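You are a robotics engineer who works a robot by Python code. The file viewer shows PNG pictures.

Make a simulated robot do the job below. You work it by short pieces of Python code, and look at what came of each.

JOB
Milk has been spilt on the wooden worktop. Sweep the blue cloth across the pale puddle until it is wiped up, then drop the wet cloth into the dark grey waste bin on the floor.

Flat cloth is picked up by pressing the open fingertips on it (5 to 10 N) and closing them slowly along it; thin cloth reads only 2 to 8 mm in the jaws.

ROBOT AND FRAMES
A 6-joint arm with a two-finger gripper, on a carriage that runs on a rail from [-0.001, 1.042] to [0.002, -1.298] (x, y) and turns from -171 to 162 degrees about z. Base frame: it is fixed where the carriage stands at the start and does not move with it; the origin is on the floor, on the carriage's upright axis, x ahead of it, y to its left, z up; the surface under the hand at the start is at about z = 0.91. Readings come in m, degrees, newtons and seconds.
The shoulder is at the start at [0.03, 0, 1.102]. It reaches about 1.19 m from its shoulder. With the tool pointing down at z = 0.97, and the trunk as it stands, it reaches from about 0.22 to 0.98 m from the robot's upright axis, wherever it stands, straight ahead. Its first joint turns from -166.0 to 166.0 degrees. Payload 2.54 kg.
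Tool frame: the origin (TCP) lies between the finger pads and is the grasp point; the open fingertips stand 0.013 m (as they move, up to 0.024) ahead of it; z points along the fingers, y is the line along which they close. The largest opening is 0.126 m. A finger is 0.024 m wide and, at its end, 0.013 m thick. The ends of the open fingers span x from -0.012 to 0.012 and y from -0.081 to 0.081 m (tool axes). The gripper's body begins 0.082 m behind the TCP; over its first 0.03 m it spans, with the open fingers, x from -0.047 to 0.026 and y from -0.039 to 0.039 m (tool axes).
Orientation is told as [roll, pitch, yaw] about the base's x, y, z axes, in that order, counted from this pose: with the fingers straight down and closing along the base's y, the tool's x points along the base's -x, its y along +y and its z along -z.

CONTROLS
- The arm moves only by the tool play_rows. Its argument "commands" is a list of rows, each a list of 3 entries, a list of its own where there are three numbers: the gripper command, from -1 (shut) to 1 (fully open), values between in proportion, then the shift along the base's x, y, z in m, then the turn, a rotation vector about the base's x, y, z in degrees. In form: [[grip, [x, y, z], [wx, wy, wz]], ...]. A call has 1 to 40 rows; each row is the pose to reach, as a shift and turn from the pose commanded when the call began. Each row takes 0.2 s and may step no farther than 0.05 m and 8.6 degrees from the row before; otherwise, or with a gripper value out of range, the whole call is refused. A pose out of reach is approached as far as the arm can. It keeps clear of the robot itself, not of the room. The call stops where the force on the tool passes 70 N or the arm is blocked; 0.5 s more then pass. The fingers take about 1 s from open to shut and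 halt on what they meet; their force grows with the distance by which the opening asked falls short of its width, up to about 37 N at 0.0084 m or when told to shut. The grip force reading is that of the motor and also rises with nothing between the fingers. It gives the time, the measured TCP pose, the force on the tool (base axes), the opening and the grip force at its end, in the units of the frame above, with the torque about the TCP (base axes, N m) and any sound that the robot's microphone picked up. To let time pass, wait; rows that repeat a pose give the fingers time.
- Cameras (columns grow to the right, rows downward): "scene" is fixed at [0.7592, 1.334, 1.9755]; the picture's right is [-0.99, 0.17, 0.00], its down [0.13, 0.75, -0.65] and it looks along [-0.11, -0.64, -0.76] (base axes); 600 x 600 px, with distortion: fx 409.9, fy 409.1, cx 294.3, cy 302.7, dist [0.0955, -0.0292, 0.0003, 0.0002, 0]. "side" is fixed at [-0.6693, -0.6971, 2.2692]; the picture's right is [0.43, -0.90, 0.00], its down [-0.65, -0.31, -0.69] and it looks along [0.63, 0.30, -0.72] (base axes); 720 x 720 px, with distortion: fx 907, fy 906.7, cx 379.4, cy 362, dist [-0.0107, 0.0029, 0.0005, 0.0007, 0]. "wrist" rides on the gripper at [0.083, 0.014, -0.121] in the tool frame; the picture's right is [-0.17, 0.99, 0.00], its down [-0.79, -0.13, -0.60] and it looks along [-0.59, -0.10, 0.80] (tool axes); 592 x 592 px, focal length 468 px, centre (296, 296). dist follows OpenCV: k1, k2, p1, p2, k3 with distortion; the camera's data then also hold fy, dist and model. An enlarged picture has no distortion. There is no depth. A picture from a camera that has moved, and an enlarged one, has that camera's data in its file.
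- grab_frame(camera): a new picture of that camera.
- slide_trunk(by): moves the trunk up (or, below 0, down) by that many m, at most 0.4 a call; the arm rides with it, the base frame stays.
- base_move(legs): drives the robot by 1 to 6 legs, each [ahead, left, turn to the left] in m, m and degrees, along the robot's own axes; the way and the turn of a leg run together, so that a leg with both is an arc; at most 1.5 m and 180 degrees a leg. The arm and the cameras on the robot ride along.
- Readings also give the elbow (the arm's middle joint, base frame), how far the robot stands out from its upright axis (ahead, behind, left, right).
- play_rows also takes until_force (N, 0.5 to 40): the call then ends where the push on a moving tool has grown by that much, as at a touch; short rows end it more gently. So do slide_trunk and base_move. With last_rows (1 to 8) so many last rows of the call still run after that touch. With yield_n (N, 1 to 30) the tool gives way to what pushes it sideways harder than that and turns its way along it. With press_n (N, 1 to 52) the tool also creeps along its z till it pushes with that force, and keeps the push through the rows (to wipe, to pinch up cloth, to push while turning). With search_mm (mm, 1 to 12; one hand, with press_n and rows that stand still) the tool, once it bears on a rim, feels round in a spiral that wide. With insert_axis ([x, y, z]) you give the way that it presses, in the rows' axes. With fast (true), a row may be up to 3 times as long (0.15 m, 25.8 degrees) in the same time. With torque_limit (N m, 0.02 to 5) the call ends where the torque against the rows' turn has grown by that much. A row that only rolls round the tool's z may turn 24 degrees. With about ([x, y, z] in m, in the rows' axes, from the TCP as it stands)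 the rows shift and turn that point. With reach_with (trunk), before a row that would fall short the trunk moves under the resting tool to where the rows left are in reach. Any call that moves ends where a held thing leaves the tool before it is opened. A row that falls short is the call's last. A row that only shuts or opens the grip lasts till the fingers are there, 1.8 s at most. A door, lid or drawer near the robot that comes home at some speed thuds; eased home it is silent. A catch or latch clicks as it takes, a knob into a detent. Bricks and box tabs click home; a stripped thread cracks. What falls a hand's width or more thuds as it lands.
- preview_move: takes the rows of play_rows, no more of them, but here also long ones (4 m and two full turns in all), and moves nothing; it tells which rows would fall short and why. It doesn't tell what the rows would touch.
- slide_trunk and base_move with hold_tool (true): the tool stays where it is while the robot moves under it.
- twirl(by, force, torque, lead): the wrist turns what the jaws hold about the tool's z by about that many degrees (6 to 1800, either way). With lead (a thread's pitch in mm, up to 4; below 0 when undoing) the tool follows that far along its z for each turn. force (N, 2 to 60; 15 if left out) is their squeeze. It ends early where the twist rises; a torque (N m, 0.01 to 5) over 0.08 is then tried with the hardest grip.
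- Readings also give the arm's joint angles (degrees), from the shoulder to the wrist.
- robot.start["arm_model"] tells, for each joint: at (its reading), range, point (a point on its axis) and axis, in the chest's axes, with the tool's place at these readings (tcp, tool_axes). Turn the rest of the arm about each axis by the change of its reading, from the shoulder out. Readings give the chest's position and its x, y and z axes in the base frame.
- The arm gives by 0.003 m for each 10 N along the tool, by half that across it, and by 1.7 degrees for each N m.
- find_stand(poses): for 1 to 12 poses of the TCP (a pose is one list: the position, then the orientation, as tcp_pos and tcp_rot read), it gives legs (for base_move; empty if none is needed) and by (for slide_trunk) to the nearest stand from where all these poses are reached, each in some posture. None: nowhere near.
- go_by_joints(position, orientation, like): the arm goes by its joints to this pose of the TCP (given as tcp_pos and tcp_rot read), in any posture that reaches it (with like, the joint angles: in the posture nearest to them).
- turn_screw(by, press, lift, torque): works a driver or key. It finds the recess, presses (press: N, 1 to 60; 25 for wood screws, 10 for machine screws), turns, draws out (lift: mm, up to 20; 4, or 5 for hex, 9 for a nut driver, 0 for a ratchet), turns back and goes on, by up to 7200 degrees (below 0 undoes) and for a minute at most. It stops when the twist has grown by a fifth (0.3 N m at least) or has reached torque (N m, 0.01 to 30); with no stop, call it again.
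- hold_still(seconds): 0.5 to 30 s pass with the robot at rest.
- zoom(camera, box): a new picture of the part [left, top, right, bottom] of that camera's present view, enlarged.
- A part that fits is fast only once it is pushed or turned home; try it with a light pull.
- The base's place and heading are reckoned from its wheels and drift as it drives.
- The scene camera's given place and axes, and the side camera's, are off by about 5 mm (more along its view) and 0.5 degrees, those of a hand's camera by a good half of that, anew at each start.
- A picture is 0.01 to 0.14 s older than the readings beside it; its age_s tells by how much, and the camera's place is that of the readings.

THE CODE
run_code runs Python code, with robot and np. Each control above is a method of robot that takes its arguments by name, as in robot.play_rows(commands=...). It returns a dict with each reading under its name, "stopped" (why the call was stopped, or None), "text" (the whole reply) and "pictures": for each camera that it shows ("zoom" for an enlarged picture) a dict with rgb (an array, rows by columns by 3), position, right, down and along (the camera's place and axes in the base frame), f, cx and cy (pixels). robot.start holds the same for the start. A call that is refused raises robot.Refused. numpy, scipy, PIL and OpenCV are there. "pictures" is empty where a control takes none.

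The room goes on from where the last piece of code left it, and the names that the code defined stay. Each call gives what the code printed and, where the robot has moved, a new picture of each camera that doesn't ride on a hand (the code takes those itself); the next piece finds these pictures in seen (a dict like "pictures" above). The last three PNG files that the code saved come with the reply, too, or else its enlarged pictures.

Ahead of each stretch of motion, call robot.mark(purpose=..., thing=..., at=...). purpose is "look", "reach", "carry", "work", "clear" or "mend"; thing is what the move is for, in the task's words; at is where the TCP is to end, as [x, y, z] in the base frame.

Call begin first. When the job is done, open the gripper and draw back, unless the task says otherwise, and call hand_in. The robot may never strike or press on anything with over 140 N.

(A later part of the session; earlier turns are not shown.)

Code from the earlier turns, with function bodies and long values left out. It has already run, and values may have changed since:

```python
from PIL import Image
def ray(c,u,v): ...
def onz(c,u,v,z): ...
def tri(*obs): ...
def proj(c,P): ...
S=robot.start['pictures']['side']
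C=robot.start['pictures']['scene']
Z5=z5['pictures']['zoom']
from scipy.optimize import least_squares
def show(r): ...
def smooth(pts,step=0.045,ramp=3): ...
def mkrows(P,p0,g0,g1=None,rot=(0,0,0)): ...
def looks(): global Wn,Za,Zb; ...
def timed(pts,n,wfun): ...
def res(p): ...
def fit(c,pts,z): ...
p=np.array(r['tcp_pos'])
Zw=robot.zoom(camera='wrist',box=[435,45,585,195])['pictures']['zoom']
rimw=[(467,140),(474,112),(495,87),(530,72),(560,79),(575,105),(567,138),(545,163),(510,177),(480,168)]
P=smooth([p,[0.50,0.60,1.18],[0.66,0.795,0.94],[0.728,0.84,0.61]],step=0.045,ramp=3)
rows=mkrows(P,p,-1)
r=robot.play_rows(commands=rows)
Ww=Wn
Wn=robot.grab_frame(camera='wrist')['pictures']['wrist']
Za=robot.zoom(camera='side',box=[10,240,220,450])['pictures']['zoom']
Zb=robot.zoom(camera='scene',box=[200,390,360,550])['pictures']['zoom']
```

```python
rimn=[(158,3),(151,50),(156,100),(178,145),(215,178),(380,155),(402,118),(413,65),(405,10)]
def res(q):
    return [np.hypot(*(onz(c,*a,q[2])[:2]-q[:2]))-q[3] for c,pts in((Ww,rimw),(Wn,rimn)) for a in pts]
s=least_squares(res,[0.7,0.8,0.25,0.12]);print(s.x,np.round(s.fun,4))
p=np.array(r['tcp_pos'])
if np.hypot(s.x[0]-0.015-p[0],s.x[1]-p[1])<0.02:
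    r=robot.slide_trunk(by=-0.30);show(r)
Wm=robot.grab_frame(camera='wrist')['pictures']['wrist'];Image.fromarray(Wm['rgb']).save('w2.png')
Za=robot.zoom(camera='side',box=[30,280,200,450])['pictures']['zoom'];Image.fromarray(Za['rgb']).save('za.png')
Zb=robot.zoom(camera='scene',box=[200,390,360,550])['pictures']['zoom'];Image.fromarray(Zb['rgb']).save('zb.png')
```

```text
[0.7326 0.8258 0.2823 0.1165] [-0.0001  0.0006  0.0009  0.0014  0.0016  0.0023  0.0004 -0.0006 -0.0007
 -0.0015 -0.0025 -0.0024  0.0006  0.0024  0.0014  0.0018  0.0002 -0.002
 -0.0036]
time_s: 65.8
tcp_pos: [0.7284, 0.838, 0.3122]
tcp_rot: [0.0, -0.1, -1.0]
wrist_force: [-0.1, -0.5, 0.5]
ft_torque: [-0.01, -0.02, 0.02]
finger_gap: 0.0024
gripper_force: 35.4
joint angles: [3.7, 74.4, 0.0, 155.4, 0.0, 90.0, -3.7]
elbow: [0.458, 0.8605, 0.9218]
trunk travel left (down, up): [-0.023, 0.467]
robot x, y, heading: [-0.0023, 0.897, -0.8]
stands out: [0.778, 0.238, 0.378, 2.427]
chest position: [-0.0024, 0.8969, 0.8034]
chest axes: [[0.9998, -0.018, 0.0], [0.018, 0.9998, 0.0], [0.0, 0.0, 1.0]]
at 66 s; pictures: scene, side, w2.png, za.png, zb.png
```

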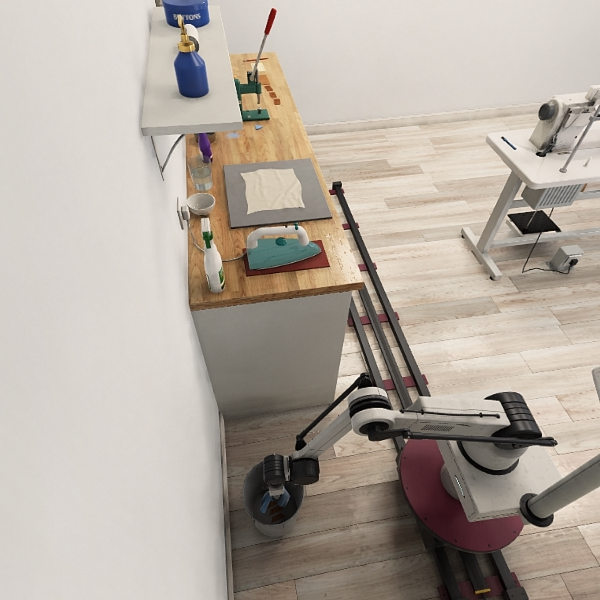

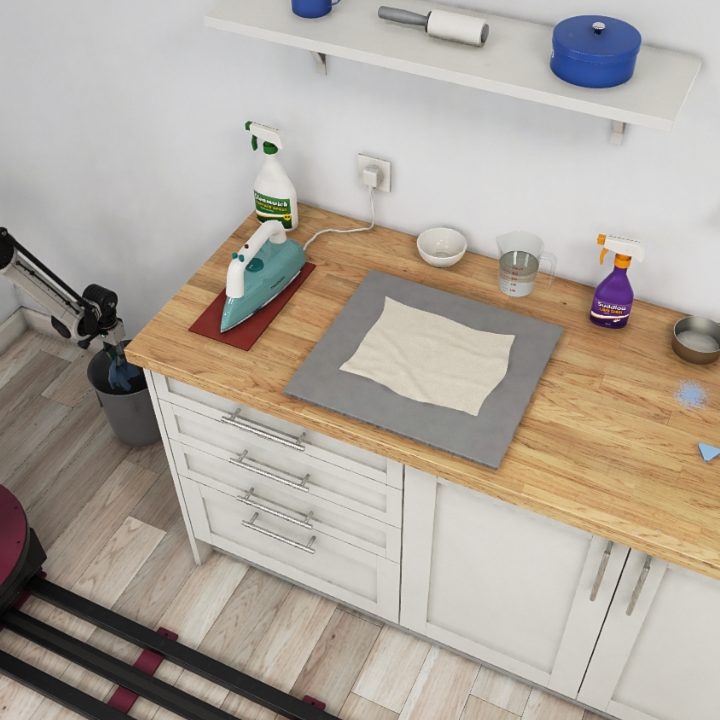

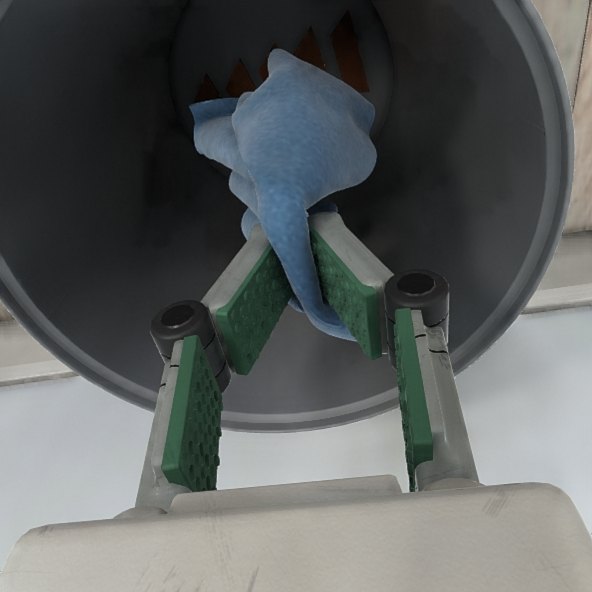

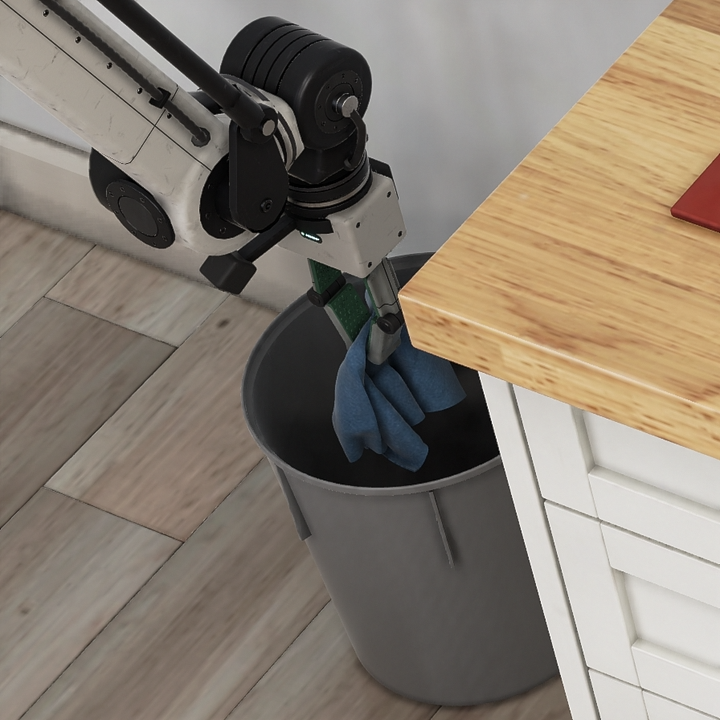

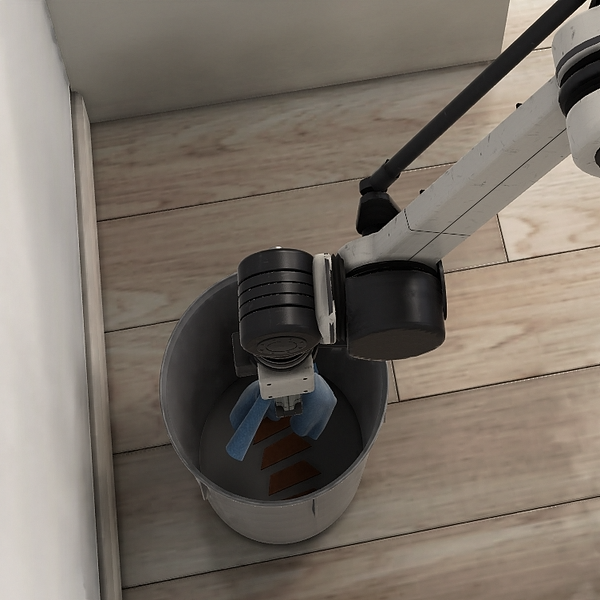

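```python
robot.mark(purpose='clear',thing='wet blue cloth',at=[0.65,0.84,0.58])
r=robot.play_rows(commands=[[1,[0,0,0],[0,0,0]]]);show(r)
Wm=robot.grab_frame(camera='wrist')['pictures']['wrist'];Image.fromarray(Wm['rgb']).save('w2.png')
Zb=robot.zoom(camera='scene',box=[200,390,360,550])['pictures']['zoom'];Image.fromarray(Zb['rgb']).save('zb.png')
```

```text
time_s: 67.2
tcp_pos: [0.7292, 0.8375, 0.3108]
tcp_rot: [0.0, -0.1, -1.0]
wrist_force: [-0.3, 0.1, -0.4]
mean force: [-0.33, 0.19, -0.01]
ft_torque: [0.02, -0.01, 0.03]
finger_gap: 0.1241
gripper_force: 0.1
joint angles: [3.7, 74.5, 0.0, 155.4, 0.0, 90.0, -3.7]
elbow: [0.4603, 0.8618, 0.9228]
joints allow a turn about the tool's z of: [170.0, -160.0]
trunk travel left (down, up): [-0.023, 0.467]
robot x, y, heading: [-0.0023, 0.897, -0.8]
stands out: [0.778, 0.238, 0.378, 2.427]
chest position: [-0.0024, 0.8969, 0.8033]
chest axes: [[0.9998, -0.018, 0.0], [0.018, 0.9998, 0.0], [0.0, 0.0, 1.0]]
at 67 s; pictures: scene, side, w2.png, zb.png
```

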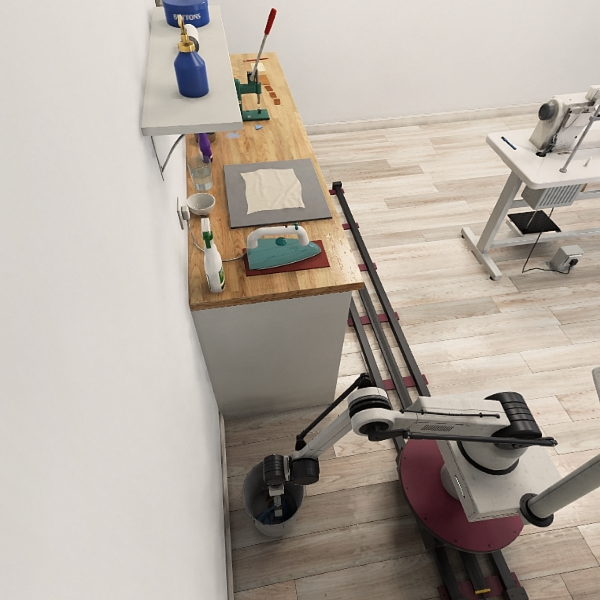

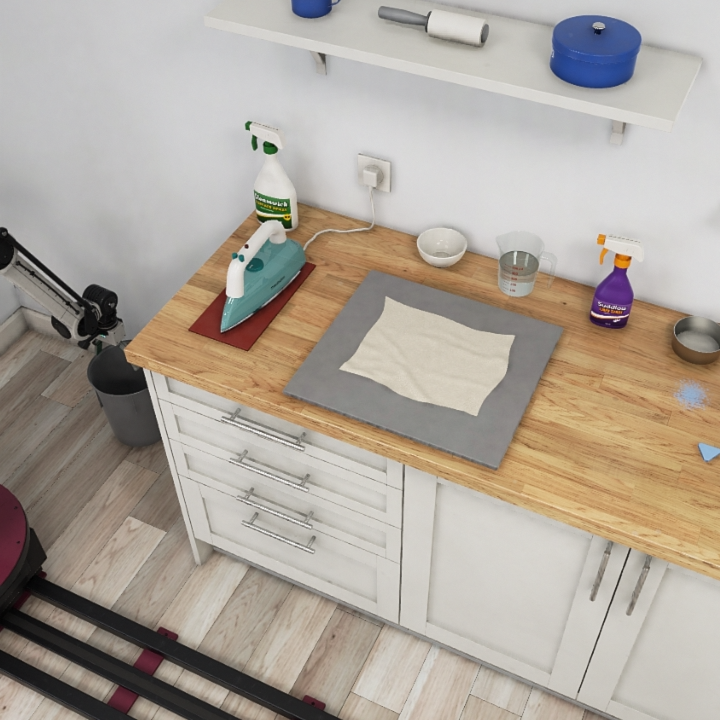

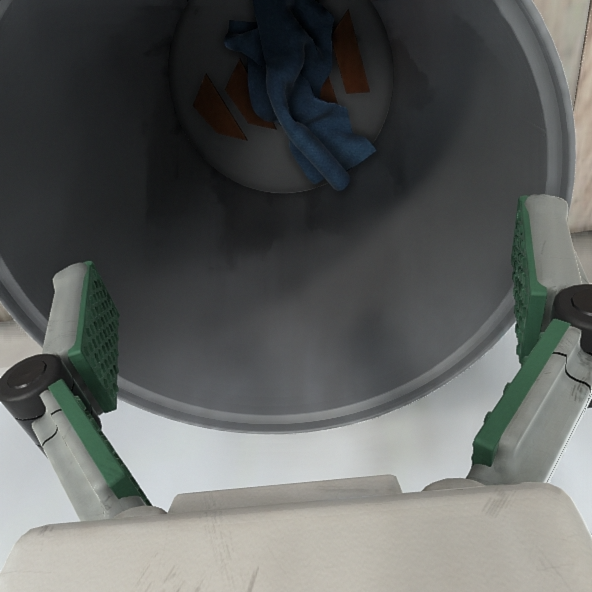

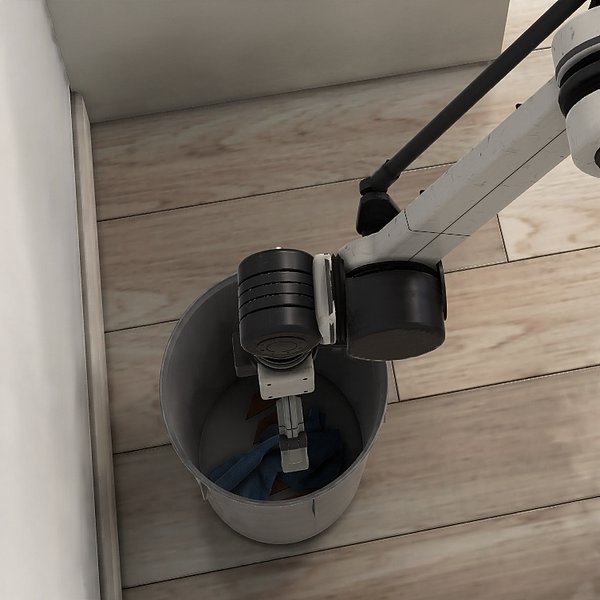

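```python
p=np.array(r['tcp_pos'])
P=smooth([p,p+[-0.005,0,0.10],[0.65,0.84,0.58]],step=0.045,ramp=2)
r=robot.play_rows(commands=mkrows(P,p,1));show(r)
Za=robot.zoom(camera='side',box=[540,310,720,530])['pictures']['zoom'];Image.fromarray(Za['rgb']).save('za.png')
Zb=robot.zoom(camera='scene',box=[210,420,350,560])['pictures']['zoom'];Image.fromarray(Zb['rgb']).save('zb.png')
Zc=robot.zoom(camera='scene',box=[190,70,340,220])['pictures']['zoom'];Image.fromarray(Zc['rgb']).save('zc.png')
```

```text
time_s: 69.6
tcp_pos: [0.65, 0.8415, 0.5788]
tcp_rot: [0.0, -0.2, -1.0]
wrist_force: [0.1, -0.3, -0.8]
ft_torque: [0.02, 0.0, 0.01]
finger_gap: 0.1241
gripper_force: 0.1
joint angles: [4.0, 39.1, 0.0, 144.4, 0.0, 89.9, -4.0]
elbow: [0.3087, 0.8725, 1.1506]
joints allow a turn about the tool's z of: [170.0, -160.0]
trunk travel left (down, up): [-0.023, 0.467]
robot x, y, heading: [-0.0023, 0.897, -0.8]
stands out: [0.698, 0.238, 0.378, 2.427]
chest position: [-0.0024, 0.8969, 0.8033]
chest axes: [[0.9998, -0.018, 0.0], [0.018, 0.9998, 0.0], [0.0, 0.0, 1.0]]
at 70 s; pictures: scene, side, za.png, zb.png, zc.png
```

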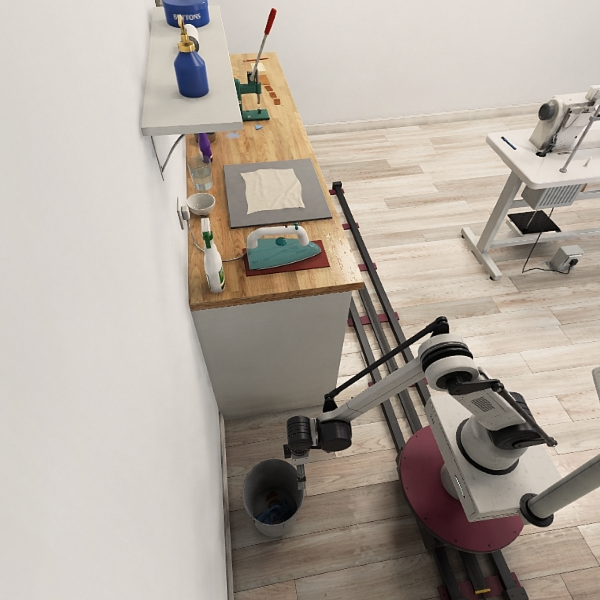

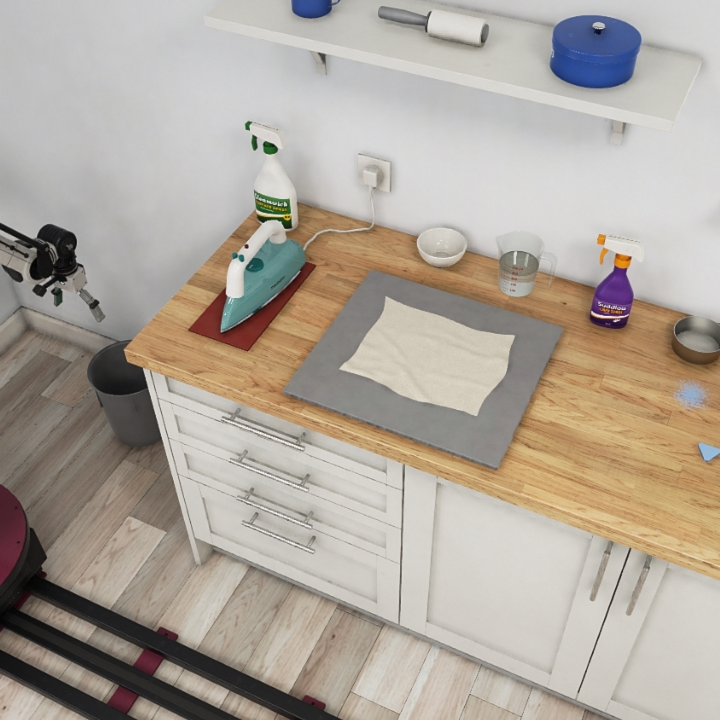

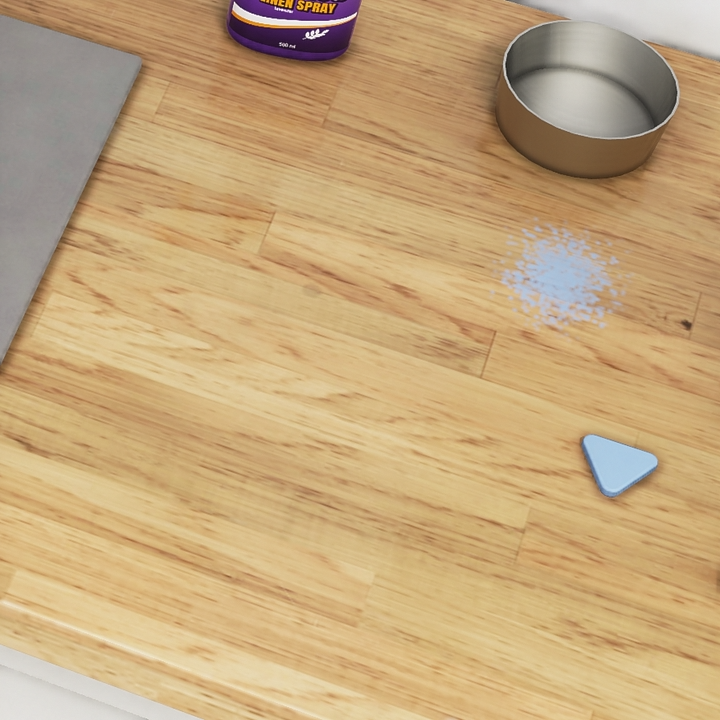

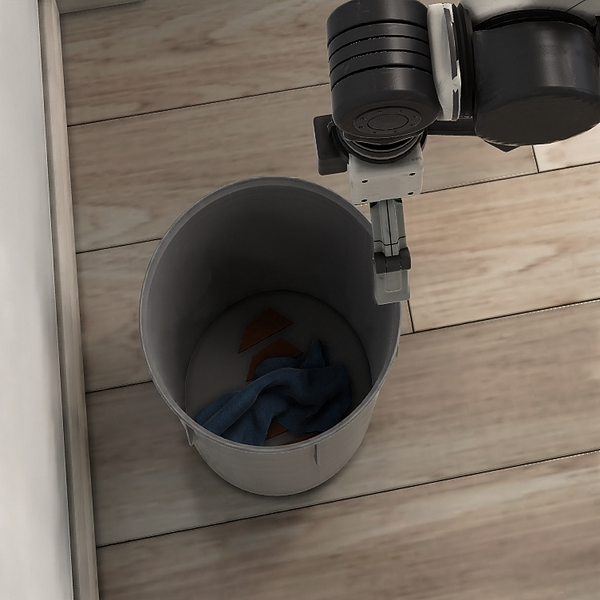

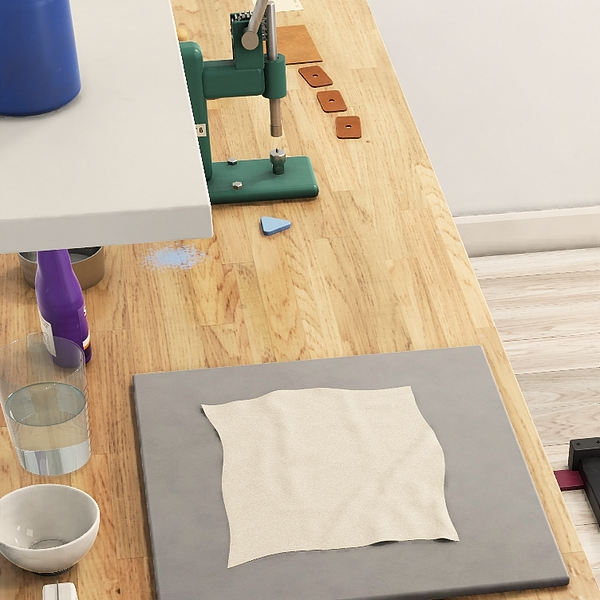

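Request:
hand_in()

```text
Handed in.
```

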